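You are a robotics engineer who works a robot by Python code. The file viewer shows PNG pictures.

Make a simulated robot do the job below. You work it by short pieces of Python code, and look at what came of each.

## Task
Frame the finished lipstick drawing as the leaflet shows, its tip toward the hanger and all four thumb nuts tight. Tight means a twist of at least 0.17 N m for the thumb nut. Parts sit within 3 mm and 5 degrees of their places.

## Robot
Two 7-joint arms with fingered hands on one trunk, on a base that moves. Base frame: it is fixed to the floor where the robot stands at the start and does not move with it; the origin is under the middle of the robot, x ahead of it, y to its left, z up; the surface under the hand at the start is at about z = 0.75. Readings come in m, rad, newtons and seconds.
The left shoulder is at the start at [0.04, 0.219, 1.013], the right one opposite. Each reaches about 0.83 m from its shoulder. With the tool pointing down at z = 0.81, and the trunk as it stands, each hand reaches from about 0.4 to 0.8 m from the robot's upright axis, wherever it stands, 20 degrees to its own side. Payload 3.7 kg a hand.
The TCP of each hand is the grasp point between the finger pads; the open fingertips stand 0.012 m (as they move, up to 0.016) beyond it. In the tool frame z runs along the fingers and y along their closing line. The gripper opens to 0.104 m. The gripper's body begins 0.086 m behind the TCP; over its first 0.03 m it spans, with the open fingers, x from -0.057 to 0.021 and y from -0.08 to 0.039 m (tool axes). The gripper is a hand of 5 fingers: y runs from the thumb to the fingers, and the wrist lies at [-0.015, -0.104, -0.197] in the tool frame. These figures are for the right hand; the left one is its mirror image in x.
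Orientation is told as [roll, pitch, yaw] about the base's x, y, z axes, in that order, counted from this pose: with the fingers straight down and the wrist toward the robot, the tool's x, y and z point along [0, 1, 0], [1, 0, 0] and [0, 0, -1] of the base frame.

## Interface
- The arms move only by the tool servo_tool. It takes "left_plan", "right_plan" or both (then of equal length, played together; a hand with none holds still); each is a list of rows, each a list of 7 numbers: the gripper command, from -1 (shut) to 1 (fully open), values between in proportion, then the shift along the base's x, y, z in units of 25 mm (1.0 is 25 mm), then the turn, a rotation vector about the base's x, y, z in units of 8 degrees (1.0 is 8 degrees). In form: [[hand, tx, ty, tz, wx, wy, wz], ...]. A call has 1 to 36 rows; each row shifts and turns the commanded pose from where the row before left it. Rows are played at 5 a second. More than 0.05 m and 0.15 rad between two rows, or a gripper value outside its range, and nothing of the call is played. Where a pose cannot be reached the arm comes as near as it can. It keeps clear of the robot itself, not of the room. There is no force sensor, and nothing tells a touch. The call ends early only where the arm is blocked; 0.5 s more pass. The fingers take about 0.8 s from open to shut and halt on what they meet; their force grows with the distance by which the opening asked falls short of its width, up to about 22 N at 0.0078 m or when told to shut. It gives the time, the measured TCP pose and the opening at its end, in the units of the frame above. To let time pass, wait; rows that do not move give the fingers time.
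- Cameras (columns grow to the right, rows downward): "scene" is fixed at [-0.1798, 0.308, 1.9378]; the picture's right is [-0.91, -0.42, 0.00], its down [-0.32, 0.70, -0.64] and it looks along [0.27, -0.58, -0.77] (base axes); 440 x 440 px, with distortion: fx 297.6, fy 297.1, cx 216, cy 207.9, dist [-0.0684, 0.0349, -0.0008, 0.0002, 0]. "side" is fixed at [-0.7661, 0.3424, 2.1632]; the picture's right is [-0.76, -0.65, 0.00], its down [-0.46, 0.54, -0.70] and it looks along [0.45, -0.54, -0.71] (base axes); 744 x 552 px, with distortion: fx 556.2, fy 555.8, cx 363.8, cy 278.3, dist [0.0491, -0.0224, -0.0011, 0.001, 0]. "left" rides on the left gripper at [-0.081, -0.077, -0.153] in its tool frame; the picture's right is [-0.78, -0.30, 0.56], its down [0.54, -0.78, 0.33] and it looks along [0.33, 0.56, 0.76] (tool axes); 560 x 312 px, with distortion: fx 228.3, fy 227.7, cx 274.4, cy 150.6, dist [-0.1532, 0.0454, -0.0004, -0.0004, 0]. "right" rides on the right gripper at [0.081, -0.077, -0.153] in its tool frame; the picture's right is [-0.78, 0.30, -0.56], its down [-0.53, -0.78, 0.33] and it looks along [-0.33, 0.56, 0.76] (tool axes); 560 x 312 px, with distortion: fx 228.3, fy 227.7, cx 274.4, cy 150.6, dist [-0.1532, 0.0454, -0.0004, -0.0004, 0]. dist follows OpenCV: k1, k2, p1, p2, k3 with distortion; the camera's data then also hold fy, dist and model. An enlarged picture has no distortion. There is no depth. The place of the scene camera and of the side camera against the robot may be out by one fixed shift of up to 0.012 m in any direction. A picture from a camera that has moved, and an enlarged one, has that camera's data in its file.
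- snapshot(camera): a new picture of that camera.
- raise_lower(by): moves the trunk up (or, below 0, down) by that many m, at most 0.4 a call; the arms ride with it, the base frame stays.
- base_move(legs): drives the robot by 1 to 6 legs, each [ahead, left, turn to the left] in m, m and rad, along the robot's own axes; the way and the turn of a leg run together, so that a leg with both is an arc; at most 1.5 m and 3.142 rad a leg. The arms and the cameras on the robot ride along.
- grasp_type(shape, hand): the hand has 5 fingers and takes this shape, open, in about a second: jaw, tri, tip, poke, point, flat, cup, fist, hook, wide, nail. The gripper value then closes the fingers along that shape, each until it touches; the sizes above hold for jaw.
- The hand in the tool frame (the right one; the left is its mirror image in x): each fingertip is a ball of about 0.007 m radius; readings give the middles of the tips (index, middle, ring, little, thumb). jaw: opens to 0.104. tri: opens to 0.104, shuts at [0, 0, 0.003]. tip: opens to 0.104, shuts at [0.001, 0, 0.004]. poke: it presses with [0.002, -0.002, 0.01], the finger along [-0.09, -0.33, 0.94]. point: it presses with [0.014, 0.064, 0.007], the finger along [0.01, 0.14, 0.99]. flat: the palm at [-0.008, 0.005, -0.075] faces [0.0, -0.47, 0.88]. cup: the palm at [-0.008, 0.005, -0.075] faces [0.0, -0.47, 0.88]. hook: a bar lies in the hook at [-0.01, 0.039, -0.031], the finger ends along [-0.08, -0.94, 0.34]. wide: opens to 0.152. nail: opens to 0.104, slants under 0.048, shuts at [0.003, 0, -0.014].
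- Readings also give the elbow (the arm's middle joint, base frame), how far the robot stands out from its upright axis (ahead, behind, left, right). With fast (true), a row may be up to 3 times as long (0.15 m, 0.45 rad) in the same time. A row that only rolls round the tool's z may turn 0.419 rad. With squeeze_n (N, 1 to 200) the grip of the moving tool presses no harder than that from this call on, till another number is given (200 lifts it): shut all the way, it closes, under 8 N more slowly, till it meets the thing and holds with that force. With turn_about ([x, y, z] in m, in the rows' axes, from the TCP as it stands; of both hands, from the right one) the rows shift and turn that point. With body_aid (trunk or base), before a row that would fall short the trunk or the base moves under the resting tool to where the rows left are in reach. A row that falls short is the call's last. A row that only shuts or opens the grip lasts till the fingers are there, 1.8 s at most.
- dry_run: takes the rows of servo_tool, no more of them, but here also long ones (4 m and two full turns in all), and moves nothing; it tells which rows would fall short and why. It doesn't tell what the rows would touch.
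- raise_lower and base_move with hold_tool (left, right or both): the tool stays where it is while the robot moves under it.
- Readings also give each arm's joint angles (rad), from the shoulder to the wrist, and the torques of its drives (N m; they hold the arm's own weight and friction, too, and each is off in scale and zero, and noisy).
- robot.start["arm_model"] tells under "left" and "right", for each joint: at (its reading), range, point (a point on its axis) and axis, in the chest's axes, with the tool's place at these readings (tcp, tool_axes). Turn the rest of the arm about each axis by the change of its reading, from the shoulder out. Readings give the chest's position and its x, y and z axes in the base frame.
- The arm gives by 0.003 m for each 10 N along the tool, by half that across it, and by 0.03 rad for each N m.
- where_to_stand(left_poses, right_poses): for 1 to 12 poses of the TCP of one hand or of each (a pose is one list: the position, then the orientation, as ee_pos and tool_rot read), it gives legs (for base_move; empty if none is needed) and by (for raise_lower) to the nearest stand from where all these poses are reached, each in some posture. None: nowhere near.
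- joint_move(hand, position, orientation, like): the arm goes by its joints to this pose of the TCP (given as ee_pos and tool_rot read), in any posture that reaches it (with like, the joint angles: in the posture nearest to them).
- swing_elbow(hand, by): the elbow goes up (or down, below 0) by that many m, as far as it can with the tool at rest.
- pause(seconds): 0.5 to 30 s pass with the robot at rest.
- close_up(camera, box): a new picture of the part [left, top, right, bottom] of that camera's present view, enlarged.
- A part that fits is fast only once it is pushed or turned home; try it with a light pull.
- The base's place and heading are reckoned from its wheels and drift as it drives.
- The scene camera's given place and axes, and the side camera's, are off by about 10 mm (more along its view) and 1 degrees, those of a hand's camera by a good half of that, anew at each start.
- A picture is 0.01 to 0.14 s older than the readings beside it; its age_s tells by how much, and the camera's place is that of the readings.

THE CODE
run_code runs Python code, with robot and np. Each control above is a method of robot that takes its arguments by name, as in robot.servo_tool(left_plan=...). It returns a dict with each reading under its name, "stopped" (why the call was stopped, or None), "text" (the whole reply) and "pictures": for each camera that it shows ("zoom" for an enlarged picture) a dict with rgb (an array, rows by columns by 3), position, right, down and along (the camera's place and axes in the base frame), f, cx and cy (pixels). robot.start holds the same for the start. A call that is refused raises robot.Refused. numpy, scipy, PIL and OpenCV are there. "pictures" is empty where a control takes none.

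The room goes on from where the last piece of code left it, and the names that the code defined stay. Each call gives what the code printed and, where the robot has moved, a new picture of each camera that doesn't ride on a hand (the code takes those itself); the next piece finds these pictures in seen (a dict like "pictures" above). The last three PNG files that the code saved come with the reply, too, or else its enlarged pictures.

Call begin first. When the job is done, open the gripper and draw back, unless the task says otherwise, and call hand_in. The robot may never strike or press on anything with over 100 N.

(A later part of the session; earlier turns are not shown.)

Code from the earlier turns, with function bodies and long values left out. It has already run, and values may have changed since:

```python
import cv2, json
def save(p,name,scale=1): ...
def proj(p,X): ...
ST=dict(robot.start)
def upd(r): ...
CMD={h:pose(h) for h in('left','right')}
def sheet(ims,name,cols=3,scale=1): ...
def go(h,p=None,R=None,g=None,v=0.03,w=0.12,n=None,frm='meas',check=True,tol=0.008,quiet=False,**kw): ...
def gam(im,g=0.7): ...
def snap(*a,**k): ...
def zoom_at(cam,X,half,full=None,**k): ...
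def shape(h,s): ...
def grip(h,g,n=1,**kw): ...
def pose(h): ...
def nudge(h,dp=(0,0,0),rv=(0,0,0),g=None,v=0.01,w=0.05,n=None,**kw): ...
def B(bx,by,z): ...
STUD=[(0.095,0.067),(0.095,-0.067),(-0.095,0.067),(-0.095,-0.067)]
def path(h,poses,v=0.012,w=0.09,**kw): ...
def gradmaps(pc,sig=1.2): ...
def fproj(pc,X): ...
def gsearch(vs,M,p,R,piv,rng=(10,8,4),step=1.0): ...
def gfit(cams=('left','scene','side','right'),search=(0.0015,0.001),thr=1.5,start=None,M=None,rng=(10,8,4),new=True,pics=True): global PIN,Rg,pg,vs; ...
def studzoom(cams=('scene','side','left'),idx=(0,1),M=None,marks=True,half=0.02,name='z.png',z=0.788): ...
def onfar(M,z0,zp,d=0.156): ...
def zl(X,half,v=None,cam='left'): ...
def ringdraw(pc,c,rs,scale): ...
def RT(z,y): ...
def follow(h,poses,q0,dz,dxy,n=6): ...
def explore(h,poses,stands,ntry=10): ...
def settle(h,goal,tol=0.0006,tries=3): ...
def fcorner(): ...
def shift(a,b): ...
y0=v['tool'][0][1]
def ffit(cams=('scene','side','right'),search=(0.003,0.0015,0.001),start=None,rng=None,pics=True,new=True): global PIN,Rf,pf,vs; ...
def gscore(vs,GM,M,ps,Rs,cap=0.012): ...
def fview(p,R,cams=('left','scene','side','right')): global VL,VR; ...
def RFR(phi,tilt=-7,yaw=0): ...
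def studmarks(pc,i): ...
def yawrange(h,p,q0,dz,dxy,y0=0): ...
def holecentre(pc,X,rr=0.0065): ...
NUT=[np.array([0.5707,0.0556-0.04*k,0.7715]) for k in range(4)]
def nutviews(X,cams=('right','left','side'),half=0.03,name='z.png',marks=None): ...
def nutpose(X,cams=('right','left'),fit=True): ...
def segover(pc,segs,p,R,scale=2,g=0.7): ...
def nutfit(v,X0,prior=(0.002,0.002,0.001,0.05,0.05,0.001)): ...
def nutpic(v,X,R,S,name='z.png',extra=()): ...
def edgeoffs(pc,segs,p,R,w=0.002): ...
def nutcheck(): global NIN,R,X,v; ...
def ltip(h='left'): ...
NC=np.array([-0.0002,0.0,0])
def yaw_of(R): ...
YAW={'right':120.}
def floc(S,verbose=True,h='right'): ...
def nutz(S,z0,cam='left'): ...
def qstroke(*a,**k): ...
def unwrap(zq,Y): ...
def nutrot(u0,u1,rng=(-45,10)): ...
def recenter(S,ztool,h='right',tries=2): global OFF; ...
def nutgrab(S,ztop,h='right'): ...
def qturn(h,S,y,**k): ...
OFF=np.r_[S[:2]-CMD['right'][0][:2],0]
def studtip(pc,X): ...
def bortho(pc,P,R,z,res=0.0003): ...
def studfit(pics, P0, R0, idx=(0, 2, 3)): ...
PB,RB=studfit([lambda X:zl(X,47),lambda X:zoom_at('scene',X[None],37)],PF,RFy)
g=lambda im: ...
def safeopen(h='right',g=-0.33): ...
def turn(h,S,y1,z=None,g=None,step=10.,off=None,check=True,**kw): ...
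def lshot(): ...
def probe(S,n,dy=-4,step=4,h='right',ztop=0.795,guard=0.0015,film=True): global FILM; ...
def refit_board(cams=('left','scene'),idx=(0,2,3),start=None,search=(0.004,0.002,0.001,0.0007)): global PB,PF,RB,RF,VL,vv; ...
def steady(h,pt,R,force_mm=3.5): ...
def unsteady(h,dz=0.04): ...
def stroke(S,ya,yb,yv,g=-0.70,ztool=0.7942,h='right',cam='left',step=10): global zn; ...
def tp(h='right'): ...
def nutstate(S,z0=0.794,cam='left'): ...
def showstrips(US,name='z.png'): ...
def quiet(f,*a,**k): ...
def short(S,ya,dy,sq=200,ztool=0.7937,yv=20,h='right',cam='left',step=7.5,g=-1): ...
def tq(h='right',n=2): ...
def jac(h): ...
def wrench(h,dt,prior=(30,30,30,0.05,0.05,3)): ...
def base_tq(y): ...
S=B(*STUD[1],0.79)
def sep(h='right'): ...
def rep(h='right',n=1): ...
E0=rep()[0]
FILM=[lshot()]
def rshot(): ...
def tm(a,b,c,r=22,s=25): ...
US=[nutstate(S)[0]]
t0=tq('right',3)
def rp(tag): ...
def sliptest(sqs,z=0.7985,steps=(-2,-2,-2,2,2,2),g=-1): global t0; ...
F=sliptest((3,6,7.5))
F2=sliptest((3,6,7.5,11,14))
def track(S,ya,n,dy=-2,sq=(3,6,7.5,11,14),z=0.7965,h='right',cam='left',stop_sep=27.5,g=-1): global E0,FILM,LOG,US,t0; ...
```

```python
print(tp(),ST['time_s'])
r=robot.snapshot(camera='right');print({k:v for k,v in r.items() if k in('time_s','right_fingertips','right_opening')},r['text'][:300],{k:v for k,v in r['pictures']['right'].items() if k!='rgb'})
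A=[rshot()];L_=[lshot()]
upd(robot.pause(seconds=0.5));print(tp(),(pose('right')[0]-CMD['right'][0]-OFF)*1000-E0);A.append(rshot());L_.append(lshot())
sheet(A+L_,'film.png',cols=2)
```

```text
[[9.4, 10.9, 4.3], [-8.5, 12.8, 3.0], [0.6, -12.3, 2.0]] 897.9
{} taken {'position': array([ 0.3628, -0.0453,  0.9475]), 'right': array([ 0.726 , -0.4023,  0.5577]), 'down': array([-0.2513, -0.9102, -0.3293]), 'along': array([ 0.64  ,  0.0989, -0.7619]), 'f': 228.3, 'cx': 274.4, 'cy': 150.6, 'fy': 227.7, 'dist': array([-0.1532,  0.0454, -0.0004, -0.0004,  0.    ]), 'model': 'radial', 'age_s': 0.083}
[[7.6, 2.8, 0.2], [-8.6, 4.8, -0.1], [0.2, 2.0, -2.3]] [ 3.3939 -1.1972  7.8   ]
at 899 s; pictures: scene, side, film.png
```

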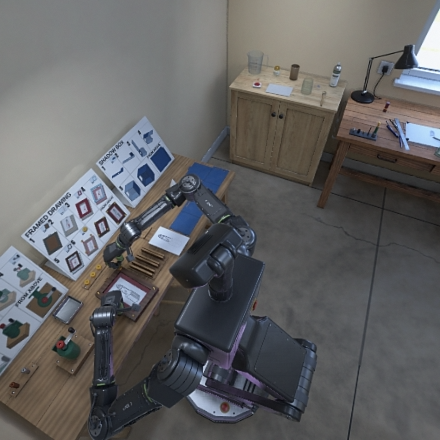

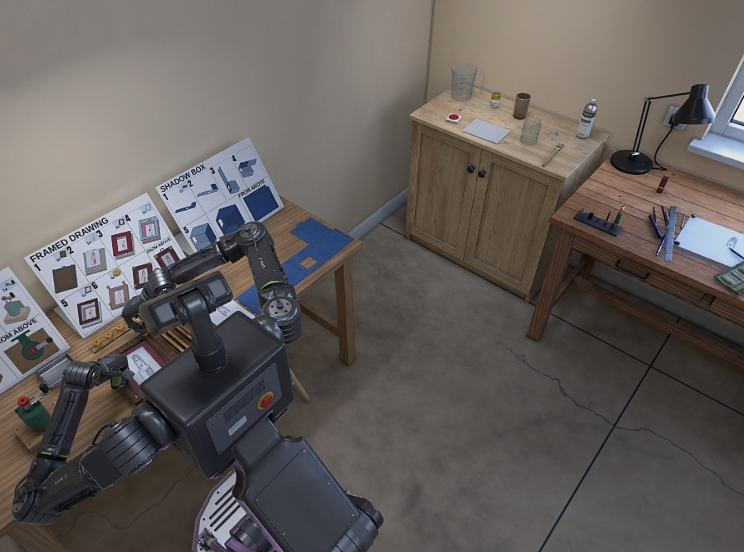

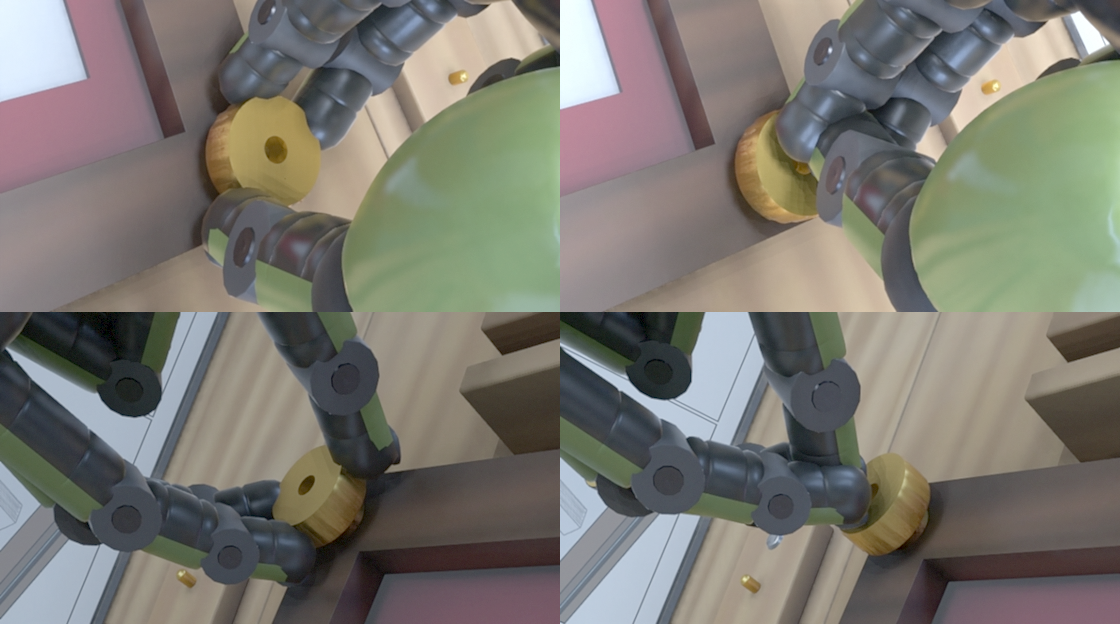

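```python
safeopen('right')
def reS(i=1,cams=('left','scene'),idx=(0,2,3)):
    global S
    quiet(refit_board,cams=cams,idx=idx);S=B(*STUD[i],0.79);print('board',PB[:2].round(4),'yaw %.2f'%np.degrees(np.arctan2(RB[1,0],RB[0,0])),'S',S.round(4))
reS()
quiet(grip,'right',-0.62,squeeze_n=200) if False else None
track(S,44,16,dy=-3,sq=(200,),g=-0.66,z=0.796,stop_sep=26)
```

```text
lifted first 5.7
right open 0.0352 [[0.0084, 0.0246, 0.0041], [-0.0089, 0.0239, 0.0034], [-0.0259, -0.0074, -0.0561], [-0.0354, -0.008, -0.0621], [-0.0009, -0.026, 0.0021]]
board [0.3837 0.0189] yaw -4.99 S [ 0.4725 -0.0561  0.79  ]
44 nut 0.0 sum 0.0 F [  3.1   1.6 -10.7] Mz 0.05 t7 -0.30 ye 0.04 ez 0.0 sep 23.9 nut (0, 0) th (0, 0) ix (0, 0) md (0, 0)
at 916 s; pictures: scene, side, film.png
```

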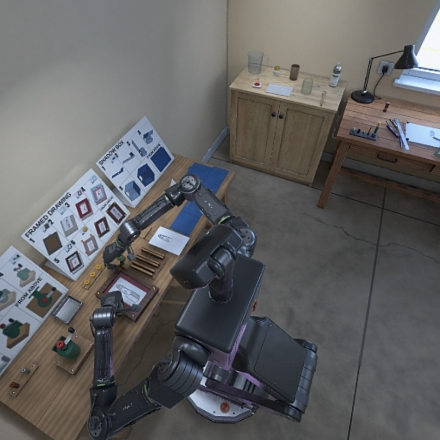

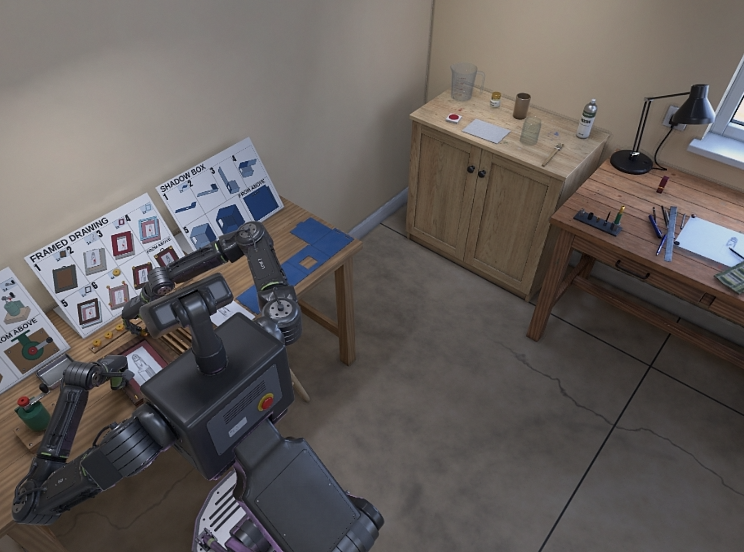

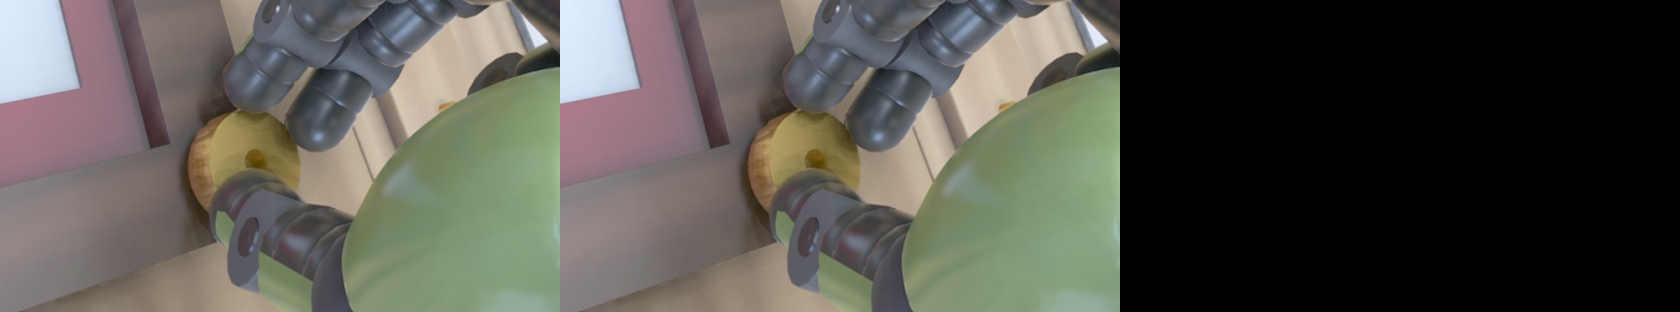

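```python
safeopen('right');quiet(grip,'right',-0.33,squeeze_n=5)
reS()
def track(S,ya,n,dy=-2,sq=(3,6,7.5,11,14),z=0.7965,h='right',cam='left',stop_sep=27.5,g=-1,step=None):
    global t0,E0,FILM,US,LOG
    s_=np.sign(dy);quiet(turn,h,S,ya-3*s_,step=12);quiet(turn,h,S,ya,step=3);quiet(recenter,S,z,h,3);t0=tq(h,2);z0=pose(h)[0][2]
    for s in sq: quiet(grip,h,g,n=2,squeeze_n=s)
    US=[nutstate(S,cam=cam)[0]];tot=0;FILM=[rshot()];R0=FILM[0];LOG=[]
    for i in range(n+1):
        if i: quiet(turn,h,S,YAW[h]+dy,step=step or abs(dy),check=False)
        t=np.array(ST[h+'_joint torques'])
        dt=t-t0-(base_tq(YAW[h])-base_tq(ya));w,sd=wrench(h,dt);pm,Rm=pose(h);ez=(pm[2]-z0)*1000
        u,Xq=nutstate(S,cam=cam);d=nutrot(US[-1],u,(dy/2-8,dy/2+8));US.append(u);tot+=d[0];FILM.append(rshot());c=FILM[-1]
        print(YAW[h],'nut %.1f sum %.1f'%(d[0],tot),'F',w[:3].round(1),'Mz %.2f'%w[5],'t7 %.2f'%t[6],'ye %.2f'%(yaw_of(Rm)-YAW[h]),'ez %.1f'%ez,'sep %.1f'%sep(h),'nut',tm(R0,c,(272,152)),'th',tm(R0,c,(238,258)),'ix',tm(R0,c,(255,60)),'md',tm(R0,c,(328,100)))
        if ez>2.5 or sep(h)<stop_sep: break
    sheet([FILM[i] for i in np.unique(np.linspace(0,len(FILM)-1,6).astype(int))],'film.png',cols=3)
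track(S,0,14,dy=4,sq=(3,5),z=0.7955,stop_sep=22)
```

```text
lifted first 5.8
right open 0.0341 [[0.0084, 0.024, 0.0037], [-0.0085, 0.0254, 0.0044], [-0.025, -0.0064, -0.0551], [-0.036, -0.009, -0.0611], [-0.0001, -0.0251, 0.0022]]
board [0.3839 0.019 ] yaw -5.07 S [ 0.4726 -0.0562  0.79  ]
0 nut 0.0 sum 0.0 F [-1.8  0.3 -0.2] Mz 0.07 t7 -0.21 ye -0.08 ez 0.0 sep 30.8 nut (0, 0) th (0, 0) ix (0, 0) md (0, 0)
4 nut 0.5 sum 0.5 F [-1.8 -0.  -0.1] Mz 0.02 t7 -0.18 ye -0.13 ez 0.0 sep 31.8 nut (-1, -1) th (-2, -1) ix (0, -1) md (0, 1)
8 nut 1.0 sum 1.5 F [-0.6 -0.5 -0.5] Mz -0.01 t7 -0.18 ye -0.18 ez 0.1 sep 32.1 nut (0, 0) th (-3, -3) ix (-1, -1) md (0, 1)
12 nut 0.2 sum 1.8 F [-1.8 -1.   0.3] Mz 0.07 t7 -0.26 ye -0.11 ez 0.0 sep 31.3 nut (0, -1) th (-4, -5) ix (-1, -1) md (1, 2)
16 nut -0.2 sum 1.5 F [-1.8 -1.4 -0.2] Mz 0.02 t7 -0.24 ye -0.15 ez 0.6 sep 25.3 nut (2, -1) th (7, -15) ix (-2, 10) md (0, 9)
20 nut 0.0 sum 1.5 F [ 0.7 -2.1 -0.9] Mz -0.06 t7 -0.23 ye -0.03 ez 0.7 sep 25.9 nut (-2, -2) th (3, -17) ix (0, 8) md (-1, 11)
24 nut 1.8 sum 3.2 F [ 1.  -2.1 -2.9] Mz -0.03 t7 -0.27 ye -0.25 ez 0.1 sep 25.1 nut (-1, -2) th (5, -17) ix (2, 5) md (-2, 12)
28 nut 4.2 sum 7.5 F [-0.8 -1.4 -2.8] Mz 0.08 t7 -0.32 ye 0.05 ez 0.1 sep 25.7 nut (-1, -1) th (5, -18) ix (2, 3) md (-2, 12)
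32 nut 4.8 sum 12.2 F [-1.3 -2.2 -2.8] Mz 0.12 t7 -0.37 ye 0.12 ez 0.0 sep 25.7 nut (0, -2) th (5, -18) ix (3, 1) md (-1, 12)
36 nut 5.0 sum 17.2 F [-1.3 -1.5 -3. ] Mz 0.04 t7 -0.29 ye -0.04 ez 0.0 sep 25.7 nut (1, -2) th (6, -18) ix (9, -18) md (0, 12)
40 nut 4.0 sum 21.2 F [-1.3 -1.  -3.9] Mz 0.04 t7 -0.28 ye 0.08 ez 0.0 sep 25.7 nut (1, -2) th (6, -18) ix (9, -20) md (-1, 11)
44 nut 5.2 sum 26.5 F [-1.6 -1.1 -3.2] Mz 0.06 t7 -0.29 ye 0.15 ez 0.0 sep 25.7 nut (2, -1) th (7, -18) ix (-23, 4) md (0, 11)
48 nut 4.0 sum 30.5 F [-1.6 -0.7 -2.8] Mz -0.01 t7 -0.21 ye 0.16 ez 0.2 sep 25.7 nut (2, -1) th (7, -18) ix (-23, 4) md (-1, 10)
52 nut 4.2 sum 34.8 F [-2.6 -1.9 -1.2] Mz -0.04 t7 -0.21 ye -0.06 ez -0.1 sep 25.7 nut (3, 0) th (7, -16) ix (-22, 4) md (2, 3)
56 nut 5.2 sum 40.0 F [-3.2 -1.8 -2.2] Mz 0.02 t7 -0.24 ye -0.16 ez -0.7 sep 23.0 nut (0, -2) th (9, -18) ix (-25, 4) md (-3, 12)
at 935 s; pictures: scene, side, film.png
```

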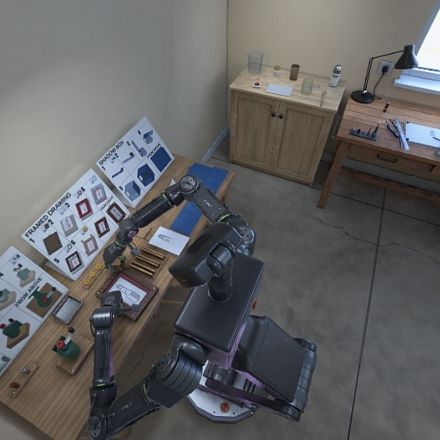

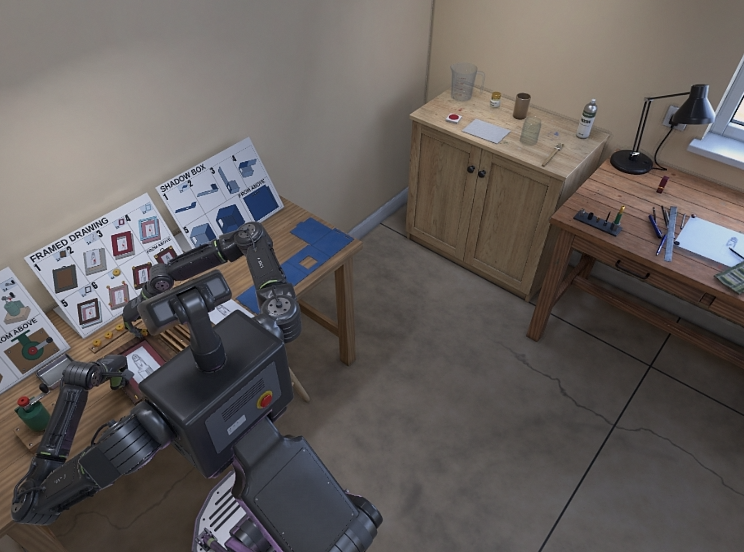

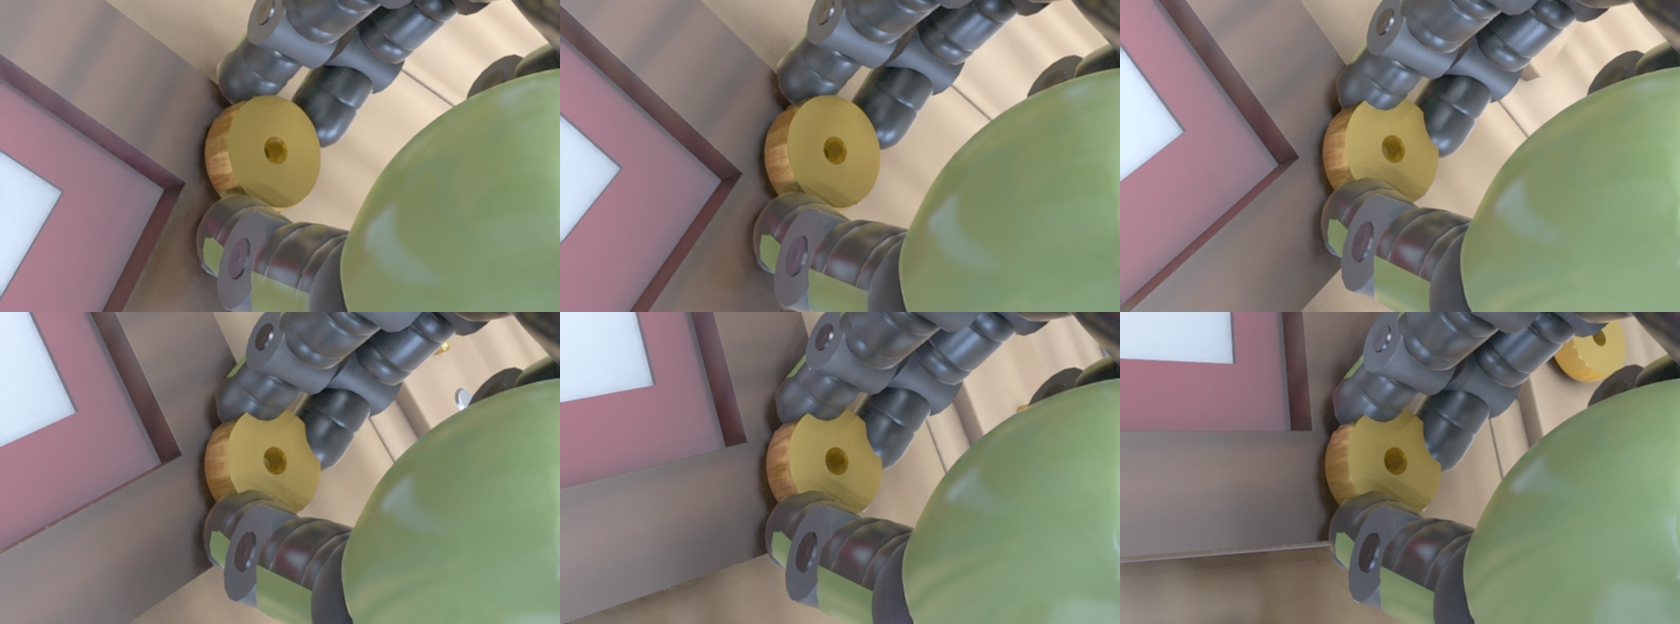

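```python
def cont(S,n,dy=-4,sq=None,h='right',cam='left',stop_sep=20,stall=4,step=None,ya=None):
    global FILM,ANG
    if sq: quiet(grip,h,-1,n=2,squeeze_n=sq)
    R0=FILM[0];z0=pose(h)[0][2];st=0;F=[]
    for i in range(n):
        quiet(turn,h,S,YAW[h]+dy,step=step or abs(dy),check=False)
        t=np.array(ST[h+'_joint torques'])
        dt=t-base_tq(YAW[h]);w,sd=wrench(h,dt);pm,Rm=pose(h);ez=(pm[2]-z0)*1000
        u,Xq=nutstate(S,cam=cam);d=nutrot(US[-1],u,(dy/2-8,dy/2+8));US.append(u);ANG+=d[0];c=rshot();F.append(c)
        print(YAW[h],'nut %.1f sum %.1f'%(d[0],ANG),'F',w[:3].round(1),'Mz %.2f'%w[5],'t7 %.2f'%t[6],'ye %.2f'%(yaw_of(Rm)-YAW[h]),'ez %.1f'%ez,'sep %.1f'%sep(h),'nut',tm(R0,c,(272,152)),'th',tm(R0,c,(238,258)),'md',tm(R0,c,(328,100)))
        st=st+1 if abs(d[0])<0.3*abs(dy) else 0
        if ez>2.5 or sep(h)<stop_sep or st>=stall: break
    sheet([F[i] for i in np.unique(np.linspace(0,len(F)-1,6).astype(int))],'film.png',cols=3)
ANG=40.
cont(S,18)
```

```text
52 nut 0.2 sum 40.2 F [-0.9 -1.3 -0.3] Mz -0.06 t7 -0.19 ye 0.29 ez 0.4 sep 24.2 nut (4, -2) th (10, -17) md (0, 7)
48 nut -2.2 sum 38.0 F [ 1.2 -1.3 -0.3] Mz -0.13 t7 -0.17 ye 0.22 ez 0.4 sep 24.8 nut (4, -2) th (12, -16) md (1, 11)
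44 nut -4.8 sum 33.2 F [-0.3 -1.5 -0.4] Mz -0.10 t7 -0.17 ye 0.21 ez 0.4 sep 24.2 nut (3, -2) th (9, -20) md (0, 13)
40 nut -3.8 sum 29.5 F [ 0.2 -0.4 -0.4] Mz -0.06 t7 -0.15 ye 0.25 ez 0.4 sep 23.8 nut (4, -3) th (6, -21) md (2, 4)
36 nut -0.5 sum 29.0 F [-0.7 -1.   1.9] Mz -0.03 t7 -0.17 ye 0.13 ez -0.5 sep 24.5 nut (6, 2) th (10, -16) md (2, 17)
32 nut -5.0 sum 24.0 F [ 0.7 -0.7  0.2] Mz -0.07 t7 -0.15 ye 0.35 ez -0.6 sep 23.2 nut (4, 2) th (8, -17) md (1, 18)
28 nut -4.0 sum 20.0 F [ 2.3 -0.5 -1.3] Mz -0.03 t7 -0.20 ye 0.16 ez -0.6 sep 23.2 nut (4, 2) th (8, -17) md (1, 17)
24 nut -4.2 sum 15.8 F [ 0.3 -1.6  0.6] Mz -0.08 t7 -0.16 ye 0.27 ez -0.5 sep 23.1 nut (4, 2) th (7, -18) md (1, 18)
20 nut -4.0 sum 11.8 F [ 0.7 -1.5  0.2] Mz -0.06 t7 -0.17 ye 0.26 ez -0.5 sep 23.1 nut (3, 1) th (7, -18) md (1, 18)
16 nut -7.5 sum 4.2 F [ 0.8 -0.1 -1. ] Mz 0.06 t7 -0.21 ye 0.25 ez -0.5 sep 24.7 nut (3, 0) th (6, -21) md (0, 17)
12 nut -2.0 sum 2.2 F [-0.2 -1.2 -1.4] Mz 0.08 t7 -0.27 ye 0.35 ez -0.1 sep 23.1 nut (-1, 1) th (10, -18) md (-3, 17)
8 nut -0.5 sum 1.8 F [ 2.9 -0.2 -0.7] Mz 0.01 t7 -0.14 ye 0.28 ez 0.1 sep 23.1 nut (-2, 4) th (13, -15) md (-5, 16)
4 nut -3.5 sum -1.8 F [-0.1 -1.1  0.9] Mz -0.06 t7 -0.13 ye -0.01 ez -0.1 sep 22.6 nut (0, 4) th (12, -13) md (-4, 16)
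0 nut -3.8 sum -5.5 F [ 0.1 -0.8  0.2] Mz 0.08 t7 -0.22 ye 0.26 ez 0.1 sep 22.7 nut (-2, 3) th (11, -16) md (-4, 16)
-4 nut 2.2 sum -3.2 F [ 2.1  1.5 -2.7] Mz 0.04 t7 -0.10 ye -0.21 ez 1.0 sep 23.0 nut (-5, 3) th (14, -14) md (-4, 20)
-8 nut -6.2 sum -9.5 F [ 2.1  2.2 -4.1] Mz 0.14 t7 -0.15 ye 0.01 ez 1.5 sep 23.3 nut (0, -4) th (12, -25) md (-2, 21)
-12 nut 5.8 sum -3.8 F [  1.8   5.8 -15.5] Mz 0.06 t7 -0.09 ye -0.06 ez 10.3 sep 16.5 nut (-2, -2) th (13, -25) md (-3, 23)
at 950 s; pictures: scene, side, film.png
```

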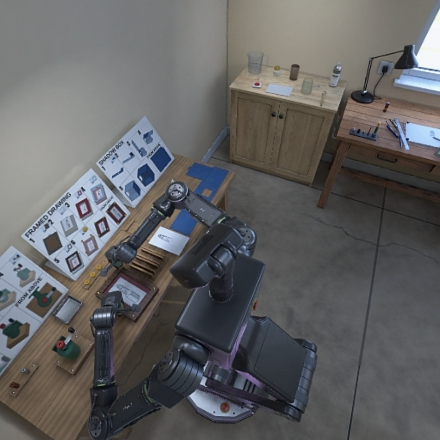

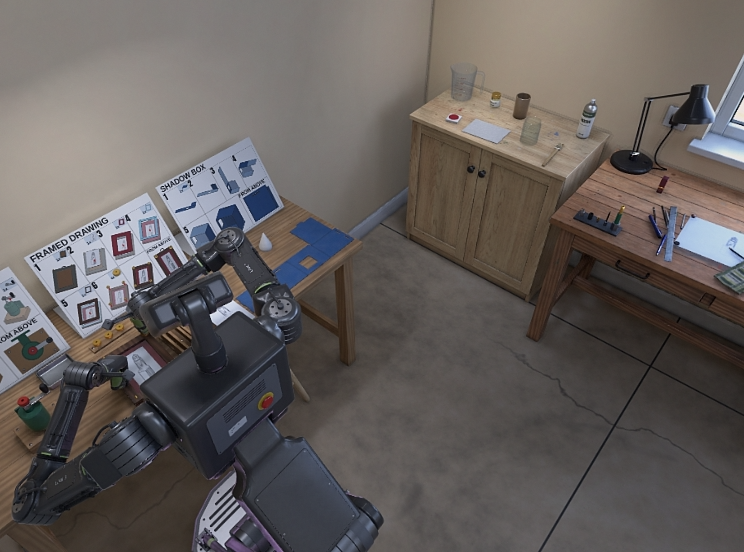

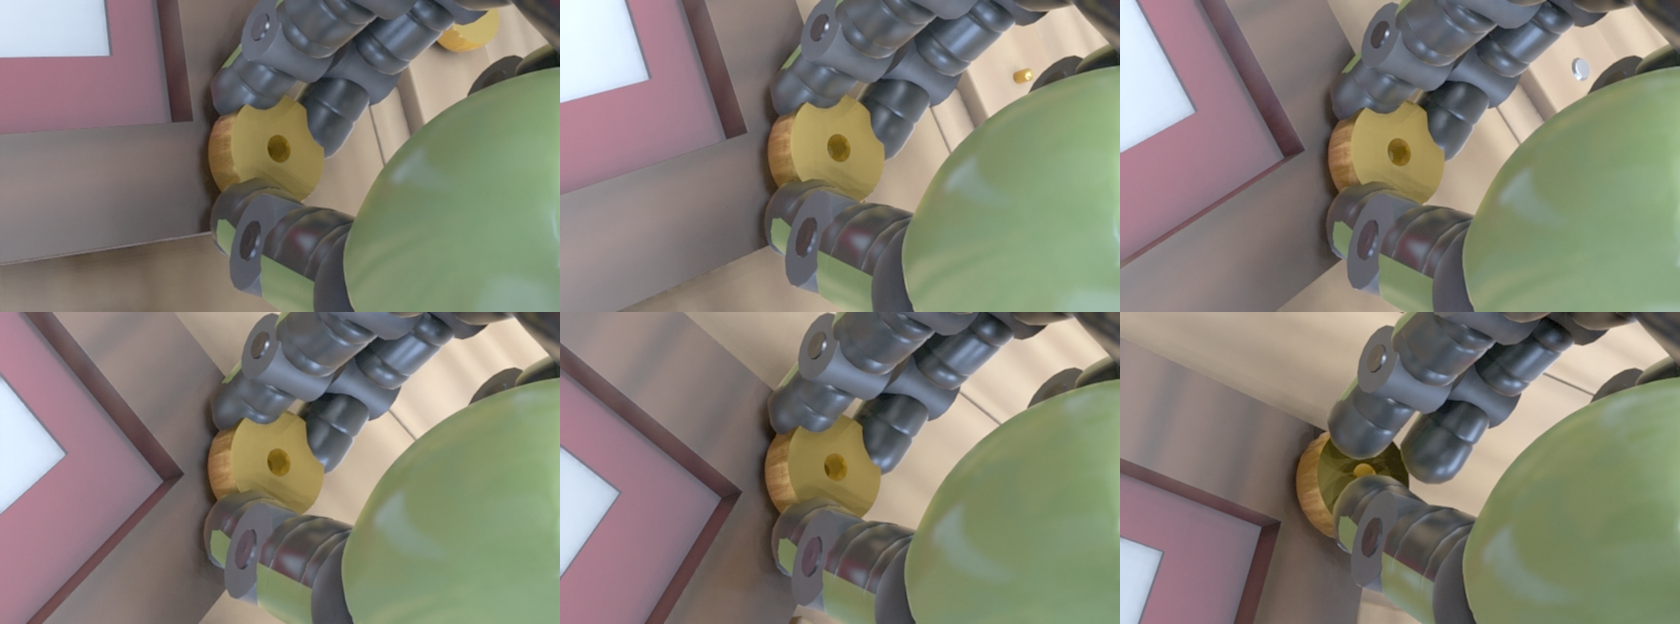

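```python
safeopen('right');nudge('right',(0,0,0.004),quiet=True,tol=0.02)
quiet(turn,'right',S,55,step=12)
reS();quiet(recenter,S,0.812,'right',3)
grip('right',-1,n=3,squeeze_n=1.5)
T_=np.array(ST['right_fingertips'])[[0,1,4]];print(T_*1000)
NC0=NC.copy();NC=np.array([-0.0002,0.0017,0.])
quiet(turn,'right',S,52,step=3);recenter(S,0.8095,'right',3)
t0=tq('right',3);p0=pose('right')[0];FILM=[rshot()];LF=[lshot()]
for i in range(8):
    nudge('right',(0,0,-0.0015),quiet=True,tol=0.03)
    t=tq('right',1);w,sd=wrench('right',t-t0);print(i,'F',w[:3].round(1),'Mz %.2f'%w[5],'d',((pose('right')[0]-p0)*1000).round(1),tp())
    if w[2]<-9: break
FILM.append(rshot());LF.append(lshot());sheet(FILM+LF,'film.png',cols=2)
```

```text
lifted first 8.1
right open 0.0341 [[0.0073, 0.0254, 0.0036], [-0.0092, 0.0237, 0.0042], [-0.0256, -0.0067, -0.0552], [-0.0354, -0.0081, -0.0621], [0.0001, -0.025, 0.0032]]
board [0.3835 0.0186] yaw -5.20 S [ 0.472  -0.0567  0.79  ]
right open 0.0 [[0.0088, 0.0032, 0.0047], [-0.0084, 0.0025, 0.0035], [-0.0248, -0.0068, -0.0579], [-0.036, -0.0081, -0.064], [0.0001, -0.0068, 0.0028]]
[[ 8.8  3.2  4.7]
 [-8.4  2.5  3.5]
 [ 0.1 -6.8  2.8]]
  recenter last err [-0.4  0.4  0.3] off [-1.8  0.5  1.4]
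0 F [0.1 0.2 0. ] Mz 0.00 d [ 0.3 -0.6 -1.9] [[9.5, 3.1, 3.7], [-8.4, 2.5, 3.5], [0.1, -6.5, 1.9]]
1 F [ 0.4  1.7 -4. ] Mz 0.01 d [-0.5 -1.7 -2.3] [[8.4, 2.4, 3.7], [-8.7, 1.6, 2.8], [0.2, -7.5, 3.5]]
2 F [-1.1  5.9 -7.5] Mz 0.02 d [-0.1 -3.1 -2.6] [[9.0, 2.5, 4.0], [-10.0, 2.0, 3.8], [-0.9, -6.9, 1.6]]
3 F [ 0.2  1.9 -8.8] Mz 0.03 d [-1.1 -0.2 -3. ] [[8.4, 0.3, 2.9], [-8.6, 2.2, 3.4], [-0.6, -6.4, 1.7]]
4 F [  0.4   2.  -11.1] Mz -0.01 d [-1.1 -0.2 -3.1] [[8.4, 0.3, 2.9], [-8.6, 2.2, 3.4], [-0.6, -6.4, 1.7]]
at 970 s; pictures: scene, side, film.png
```

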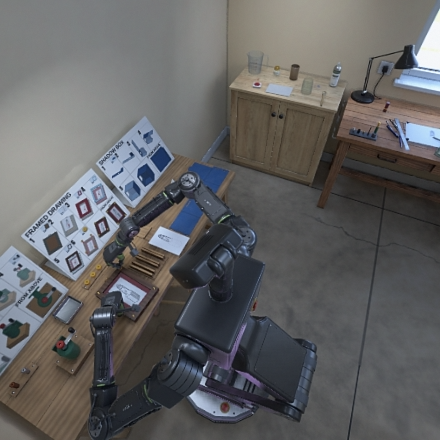

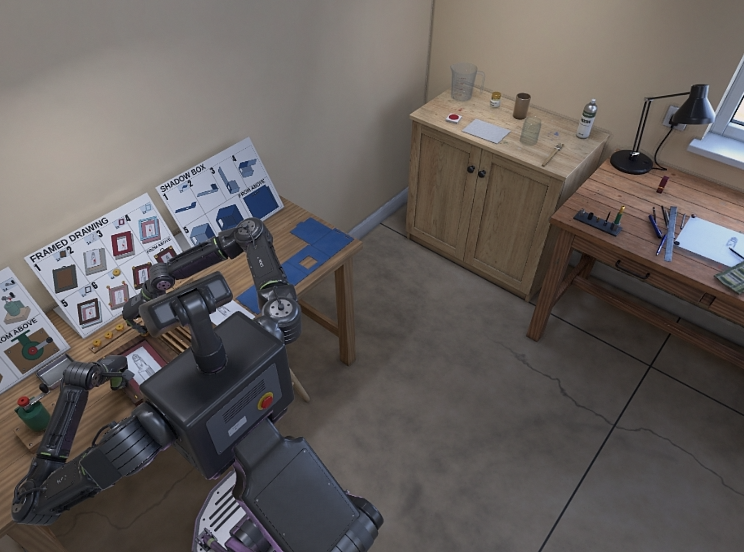

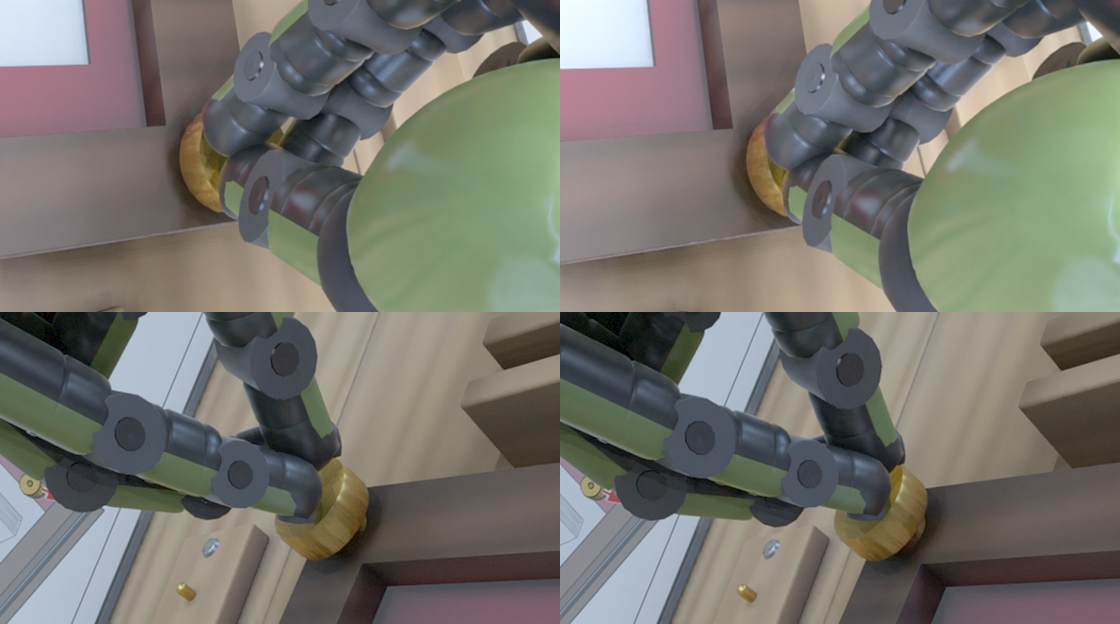

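```python
def cont2(S,n,dy=-4,h='right',cam='left',step=None,show=True):
    global ANG,t0,y0
    F=[lshot()];z0=pose(h)[0][2]
    for i in range(n):
        quiet(turn,h,S,YAW[h]+dy,step=step or abs(dy),check=False)
        t=np.array(ST[h+'_joint torques'])
        dt=t-t0-(base_tq(YAW[h])-base_tq(y0));w,sd=wrench(h,dt);pm,Rm=pose(h);ez=(pm[2]-z0)*1000
        u,Xq=nutstate(S,cam=cam);d=nutrot(US[-1],u,(dy/2-8,dy/2+8));US.append(u);ANG+=d[0];F.append(lshot())
        print(YAW[h],'nut %.1f (%.2f) sum %.1f'%(d[0],d[1],ANG),'F',w[:3].round(1),'Mz %.2f'%w[5],'t7 %.2f'%t[6],'ye %.2f'%(yaw_of(Rm)-YAW[h]),'ez %.1f'%ez,tp(h),'nutxy',((Xq-S)[:2]*1000).round(1))
        if abs(ez)>2.5: break
    if show: sheet([F[i] for i in np.unique(np.linspace(0,len(F)-1,3).astype(int))],'film.png',cols=3)
OFF_=OFF.copy();y0=52;US=[nutstate(S)[0]];ANG=0
cont2(S,5)
```

```text
48 nut 0.2 (0.86) sum 0.2 F [ -1.8   0.5 -10.4] Mz -0.04 t7 -0.16 ye 0.10 ez -0.3 [[7.8, -0.8, 2.7], [-8.5, 1.4, 2.6], [-1.8, -7.0, 3.2]] nutxy [0.6 0.6]
44 nut -1.8 (0.83) sum -1.5 F [ -1.    1.3 -11.2] Mz -0.05 t7 -0.15 ye 0.38 ez -0.2 [[7.8, -0.8, 2.7], [-8.5, 1.4, 2.6], [-1.8, -8.2, 3.1]] nutxy [0.7 0.5]
40 nut 5.8 (0.39) sum 4.2 F [  0.5   2.6 -11.2] Mz 0.06 t7 -0.20 ye 0.08 ez 1.9 [[9.6, 0.8, 3.7], [-9.7, 1.8, 3.4], [-0.1, -5.6, 2.6]] nutxy [0.4 0.6]
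36 nut 0.0 (0.45) sum 4.2 F [-4.3  3.1 -9.4] Mz 0.12 t7 -0.14 ye 0.01 ez 0.1 [[8.3, -1.0, 3.1], [-9.0, 0.6, 3.3], [-0.8, -6.9, 3.2]] nutxy [0.7 0.4]
32 nut -0.2 (0.85) sum 4.0 F [-3.7  3.  -9. ] Mz 0.01 t7 -0.08 ye 0.17 ez 0.1 [[7.5, -1.2, 2.9], [-9.0, 0.6, 3.3], [-1.3, -8.7, 3.0]] nutxy [0.8 0.3]
at 975 s; pictures: scene, side, film.png
```

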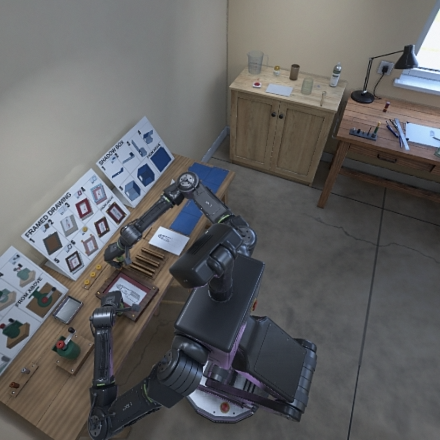

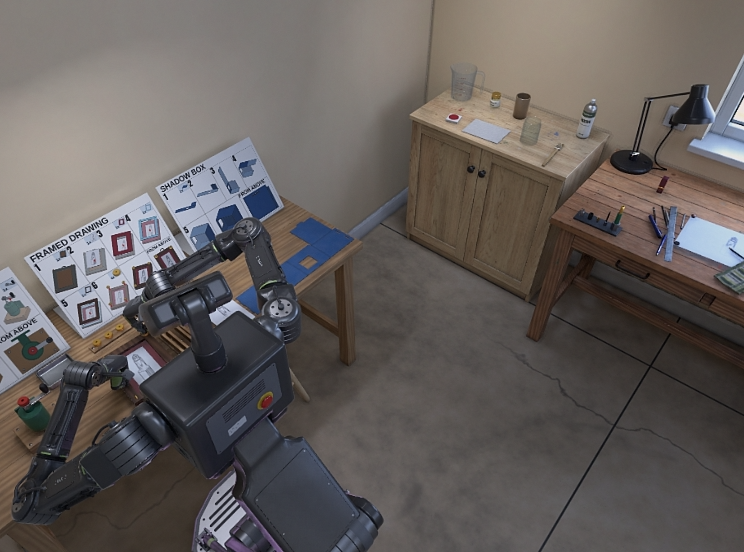

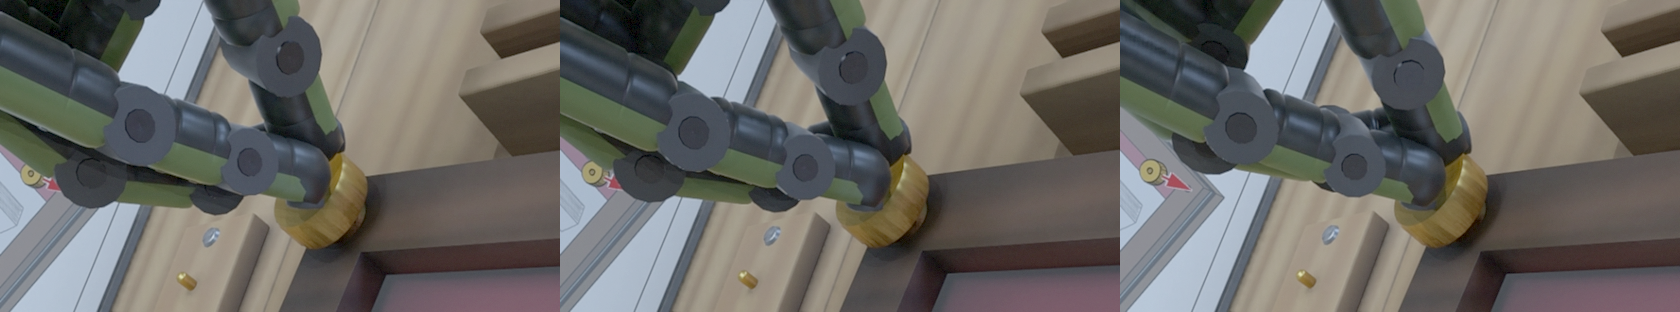

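```python
def strips(US,name='z.png'):
    rows=[]
    for u in US:
        c=u[3];L=np.log(c[...,:2].sum(-1)+10);L=L-cv2.GaussianBlur(L,(0,0),sigmaX=25,sigmaY=1)
        rows.append(np.hstack([cv2.resize(np.clip(c*1.8,0,255).astype(np.uint8),None,fx=1.6,fy=2),cv2.resize(np.clip(L*900+128,0,255).astype(np.uint8),None,fx=1.6,fy=2)[...,None].repeat(3,2)]))
    save({'rgb':np.vstack(rows)},name)
FF=[]
for i in range(9):
    cont2(S,1,dy=-2,show=False);FF.append(lshot()[90:290,220:420])
strips(US)
sheet([cv2.resize(f,None,fx=1.6,fy=1.6) for f in FF],'film.png',cols=5)
```

```text
30 nut -0.5 (0.95) sum 3.5 F [-4.6  3.5 -8.9] Mz 0.00 t7 -0.04 ye 0.17 ez -0.1 [[8.2, -2.0, 1.5], [-9.0, 0.6, 3.3], [-2.8, -8.0, 2.4]] nutxy [0.7 0.4]
28 nut -1.2 (0.95) sum 2.2 F [-4.3  3.3 -8.9] Mz -0.05 t7 -0.01 ye 0.16 ez 0.1 [[8.2, -2.0, 1.5], [-9.0, 0.6, 3.3], [-2.8, -8.0, 2.4]] nutxy [0.7 0.5]
26 nut -1.5 (0.95) sum 0.8 F [-3.2  4.3 -9.7] Mz 0.06 t7 -0.07 ye -0.19 ez 0.0 [[8.2, -2.0, 1.5], [-9.0, 0.6, 3.3], [-2.8, -8.0, 2.4]] nutxy [0.7 0.5]
24 nut 0.0 (0.98) sum 0.8 F [-3.5  4.3 -9.3] Mz 0.05 t7 -0.06 ye 0.10 ez -0.1 [[8.2, -2.0, 1.5], [-9.6, 0.9, 1.9], [-2.8, -8.0, 2.4]] nutxy [0.7 0.4]
22 nut -0.5 (0.95) sum 0.2 F [-2.6  4.2 -9.4] Mz -0.01 t7 -0.03 ye 0.26 ez -1.0 [[8.2, -2.0, 1.5], [-9.4, 0.6, 3.2], [-2.8, -8.0, 2.4]] nutxy [0.7 0.5]
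20 nut -1.0 (0.88) sum -0.8 F [ -0.5   3.8 -10.2] Mz -0.01 t7 -0.05 ye 0.26 ez 0.1 [[8.2, -2.0, 1.5], [-9.4, 0.6, 3.2], [-2.8, -8.0, 2.4]] nutxy [0.7 0.4]
18 nut -2.2 (0.89) sum -3.0 F [ -2.1   4.  -10.3] Mz 0.08 t7 -0.11 ye 0.02 ez -0.1 [[8.2, -2.0, 1.5], [-9.0, 1.4, 2.4], [-2.8, -8.0, 2.4]] nutxy [0.7 0.5]
16 nut -1.0 (0.95) sum -4.0 F [ -0.5   3.3 -10.6] Mz 0.10 t7 -0.15 ye 0.13 ez 0.0 [[8.2, -2.0, 1.5], [-9.0, 1.4, 2.4], [-2.8, -8.0, 2.4]] nutxy [0.7 0.5]
14 nut -6.8 (0.82) sum -10.8 F [  4.2   5.1 -11.7] Mz 0.07 t7 -0.06 ye 0.41 ez 0.6 [[8.8, 0.1, 2.7], [-10.1, 2.4, 2.7], [-0.9, -7.6, 2.9]] nutxy [ 0.1 -0.1]
at 981 s; pictures: scene, side, z.png, film.png
```

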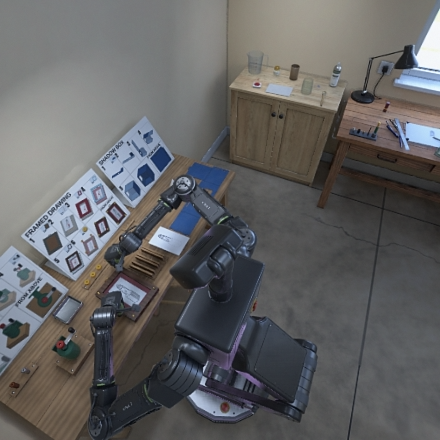

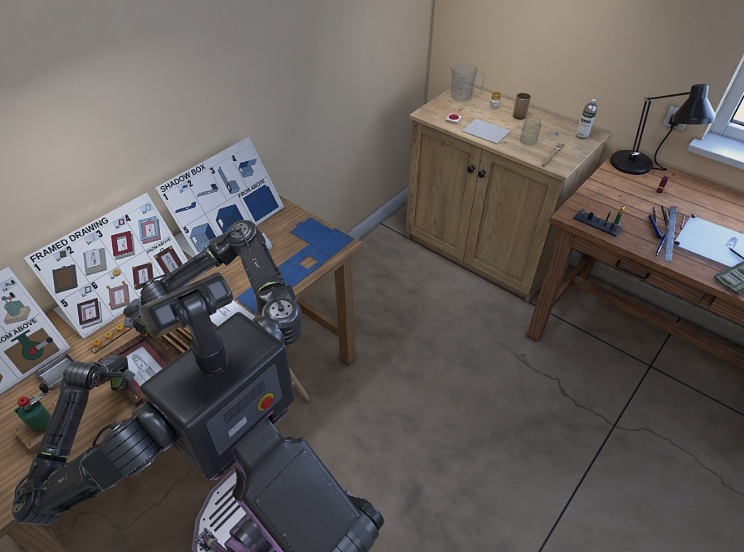

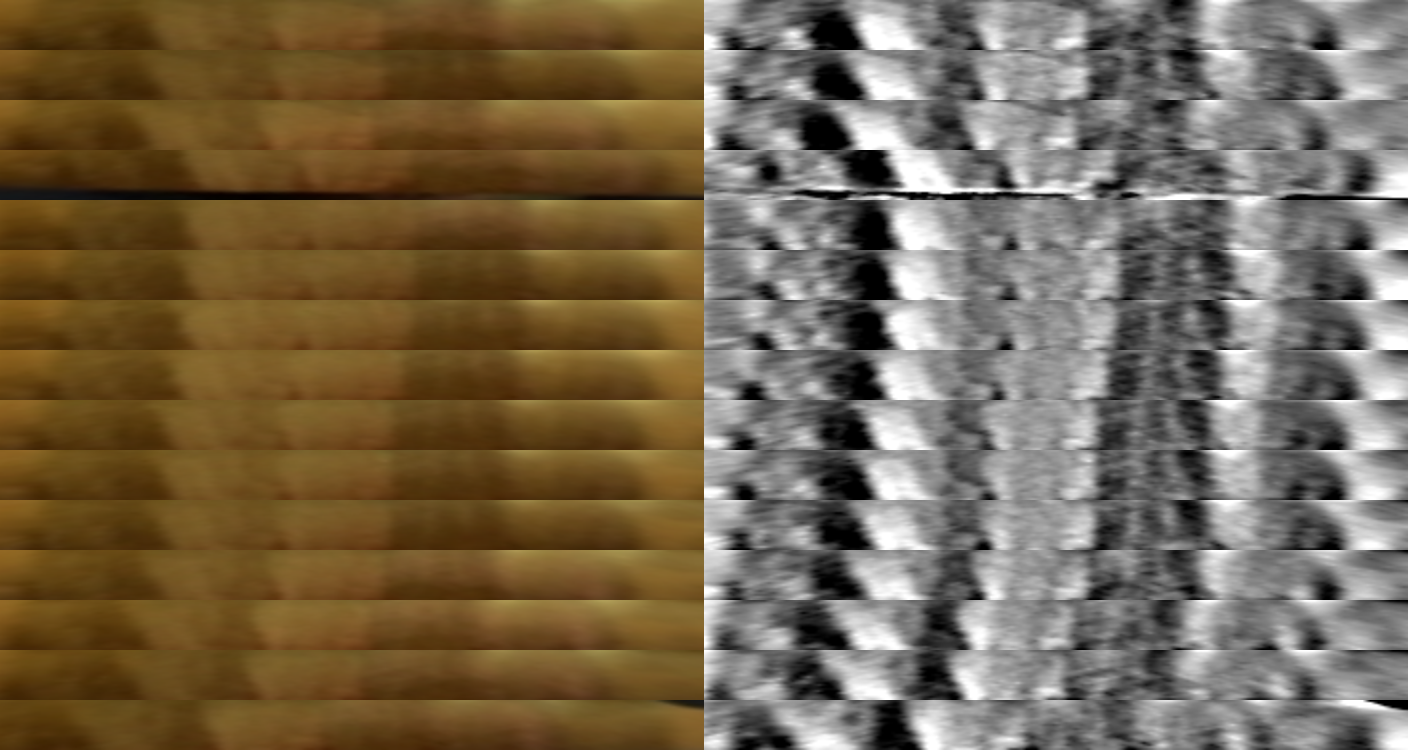

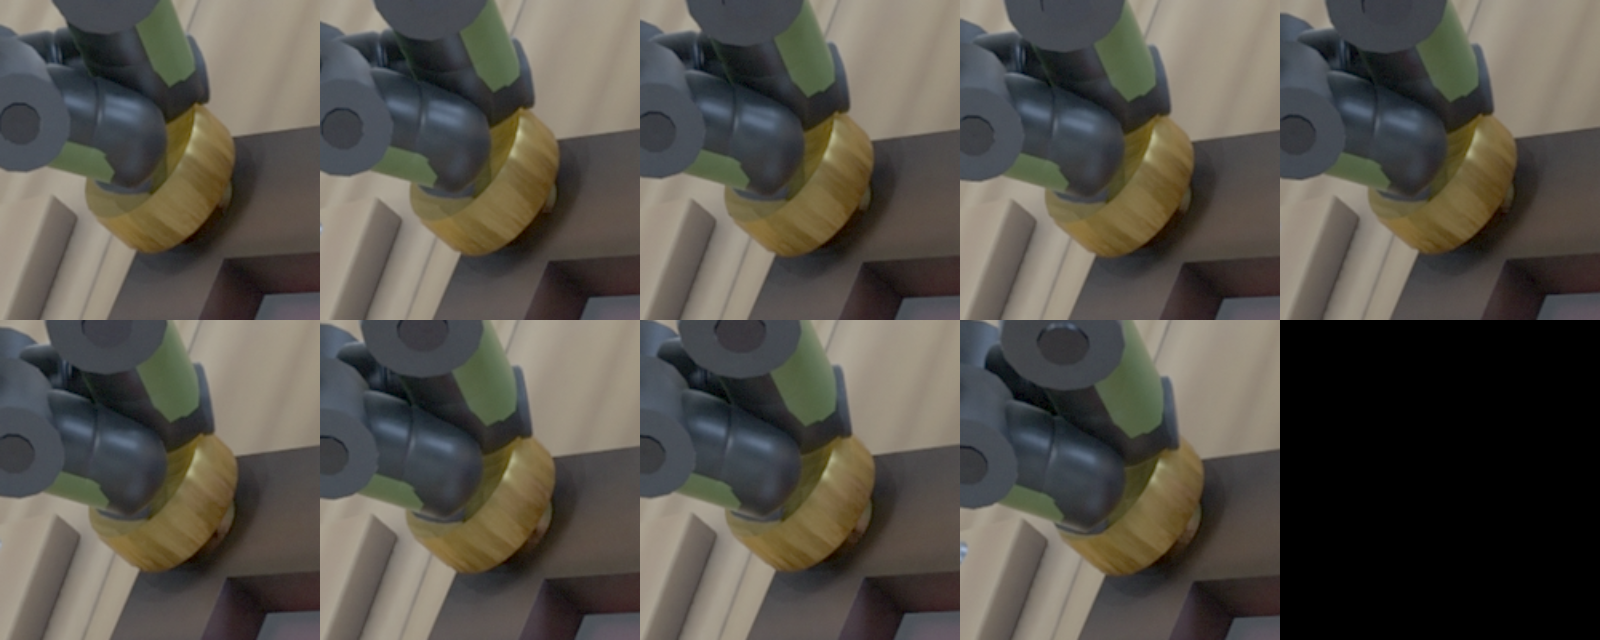

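```python
nudge('right',(0,0,0.012),v=0.004,quiet=True,tol=0.03);nudge('right',(0,0,0.02),quiet=True,tol=0.03);NC=NC0.copy()
quiet(grip,'right',-0.33,squeeze_n=5)
reS();zn=nutz(S,0.794,'left');zr=nutz(S,0.795,'right')
print(NUT)
f=snap('left');print(proj(f,np.array(NUT)))
z1=zl(np.array(NUT[2]),47);w=floc(S,False,'right');z2=zoom_at('right',np.array(NUT[2])[None],47)
sheet([gam(f['rgb'],0.6),gam(z1['rgb'],0.6),gam(z2['rgb'],0.6)],'n.png')
```

```text
board [0.3835 0.019 ] yaw -5.23 S [ 0.472  -0.0564  0.79  ]
  nut top above stud tip mm 4.17 lateral [0.31 0.46]
  nut top above stud tip mm 3.64 lateral [0.16 0.24]
[array([0.5707, 0.0556, 0.7715]), array([0.5707, 0.0156, 0.7715]), array([ 0.5707, -0.0244,  0.7715]), array([ 0.5707, -0.0644,  0.7715])]
[[181.3157 143.7271]
 [190.2787 120.5571]
 [199.1037  98.5514]
 [207.6994  77.8198]]
at 1010 s; pictures: scene, side, n.png
```

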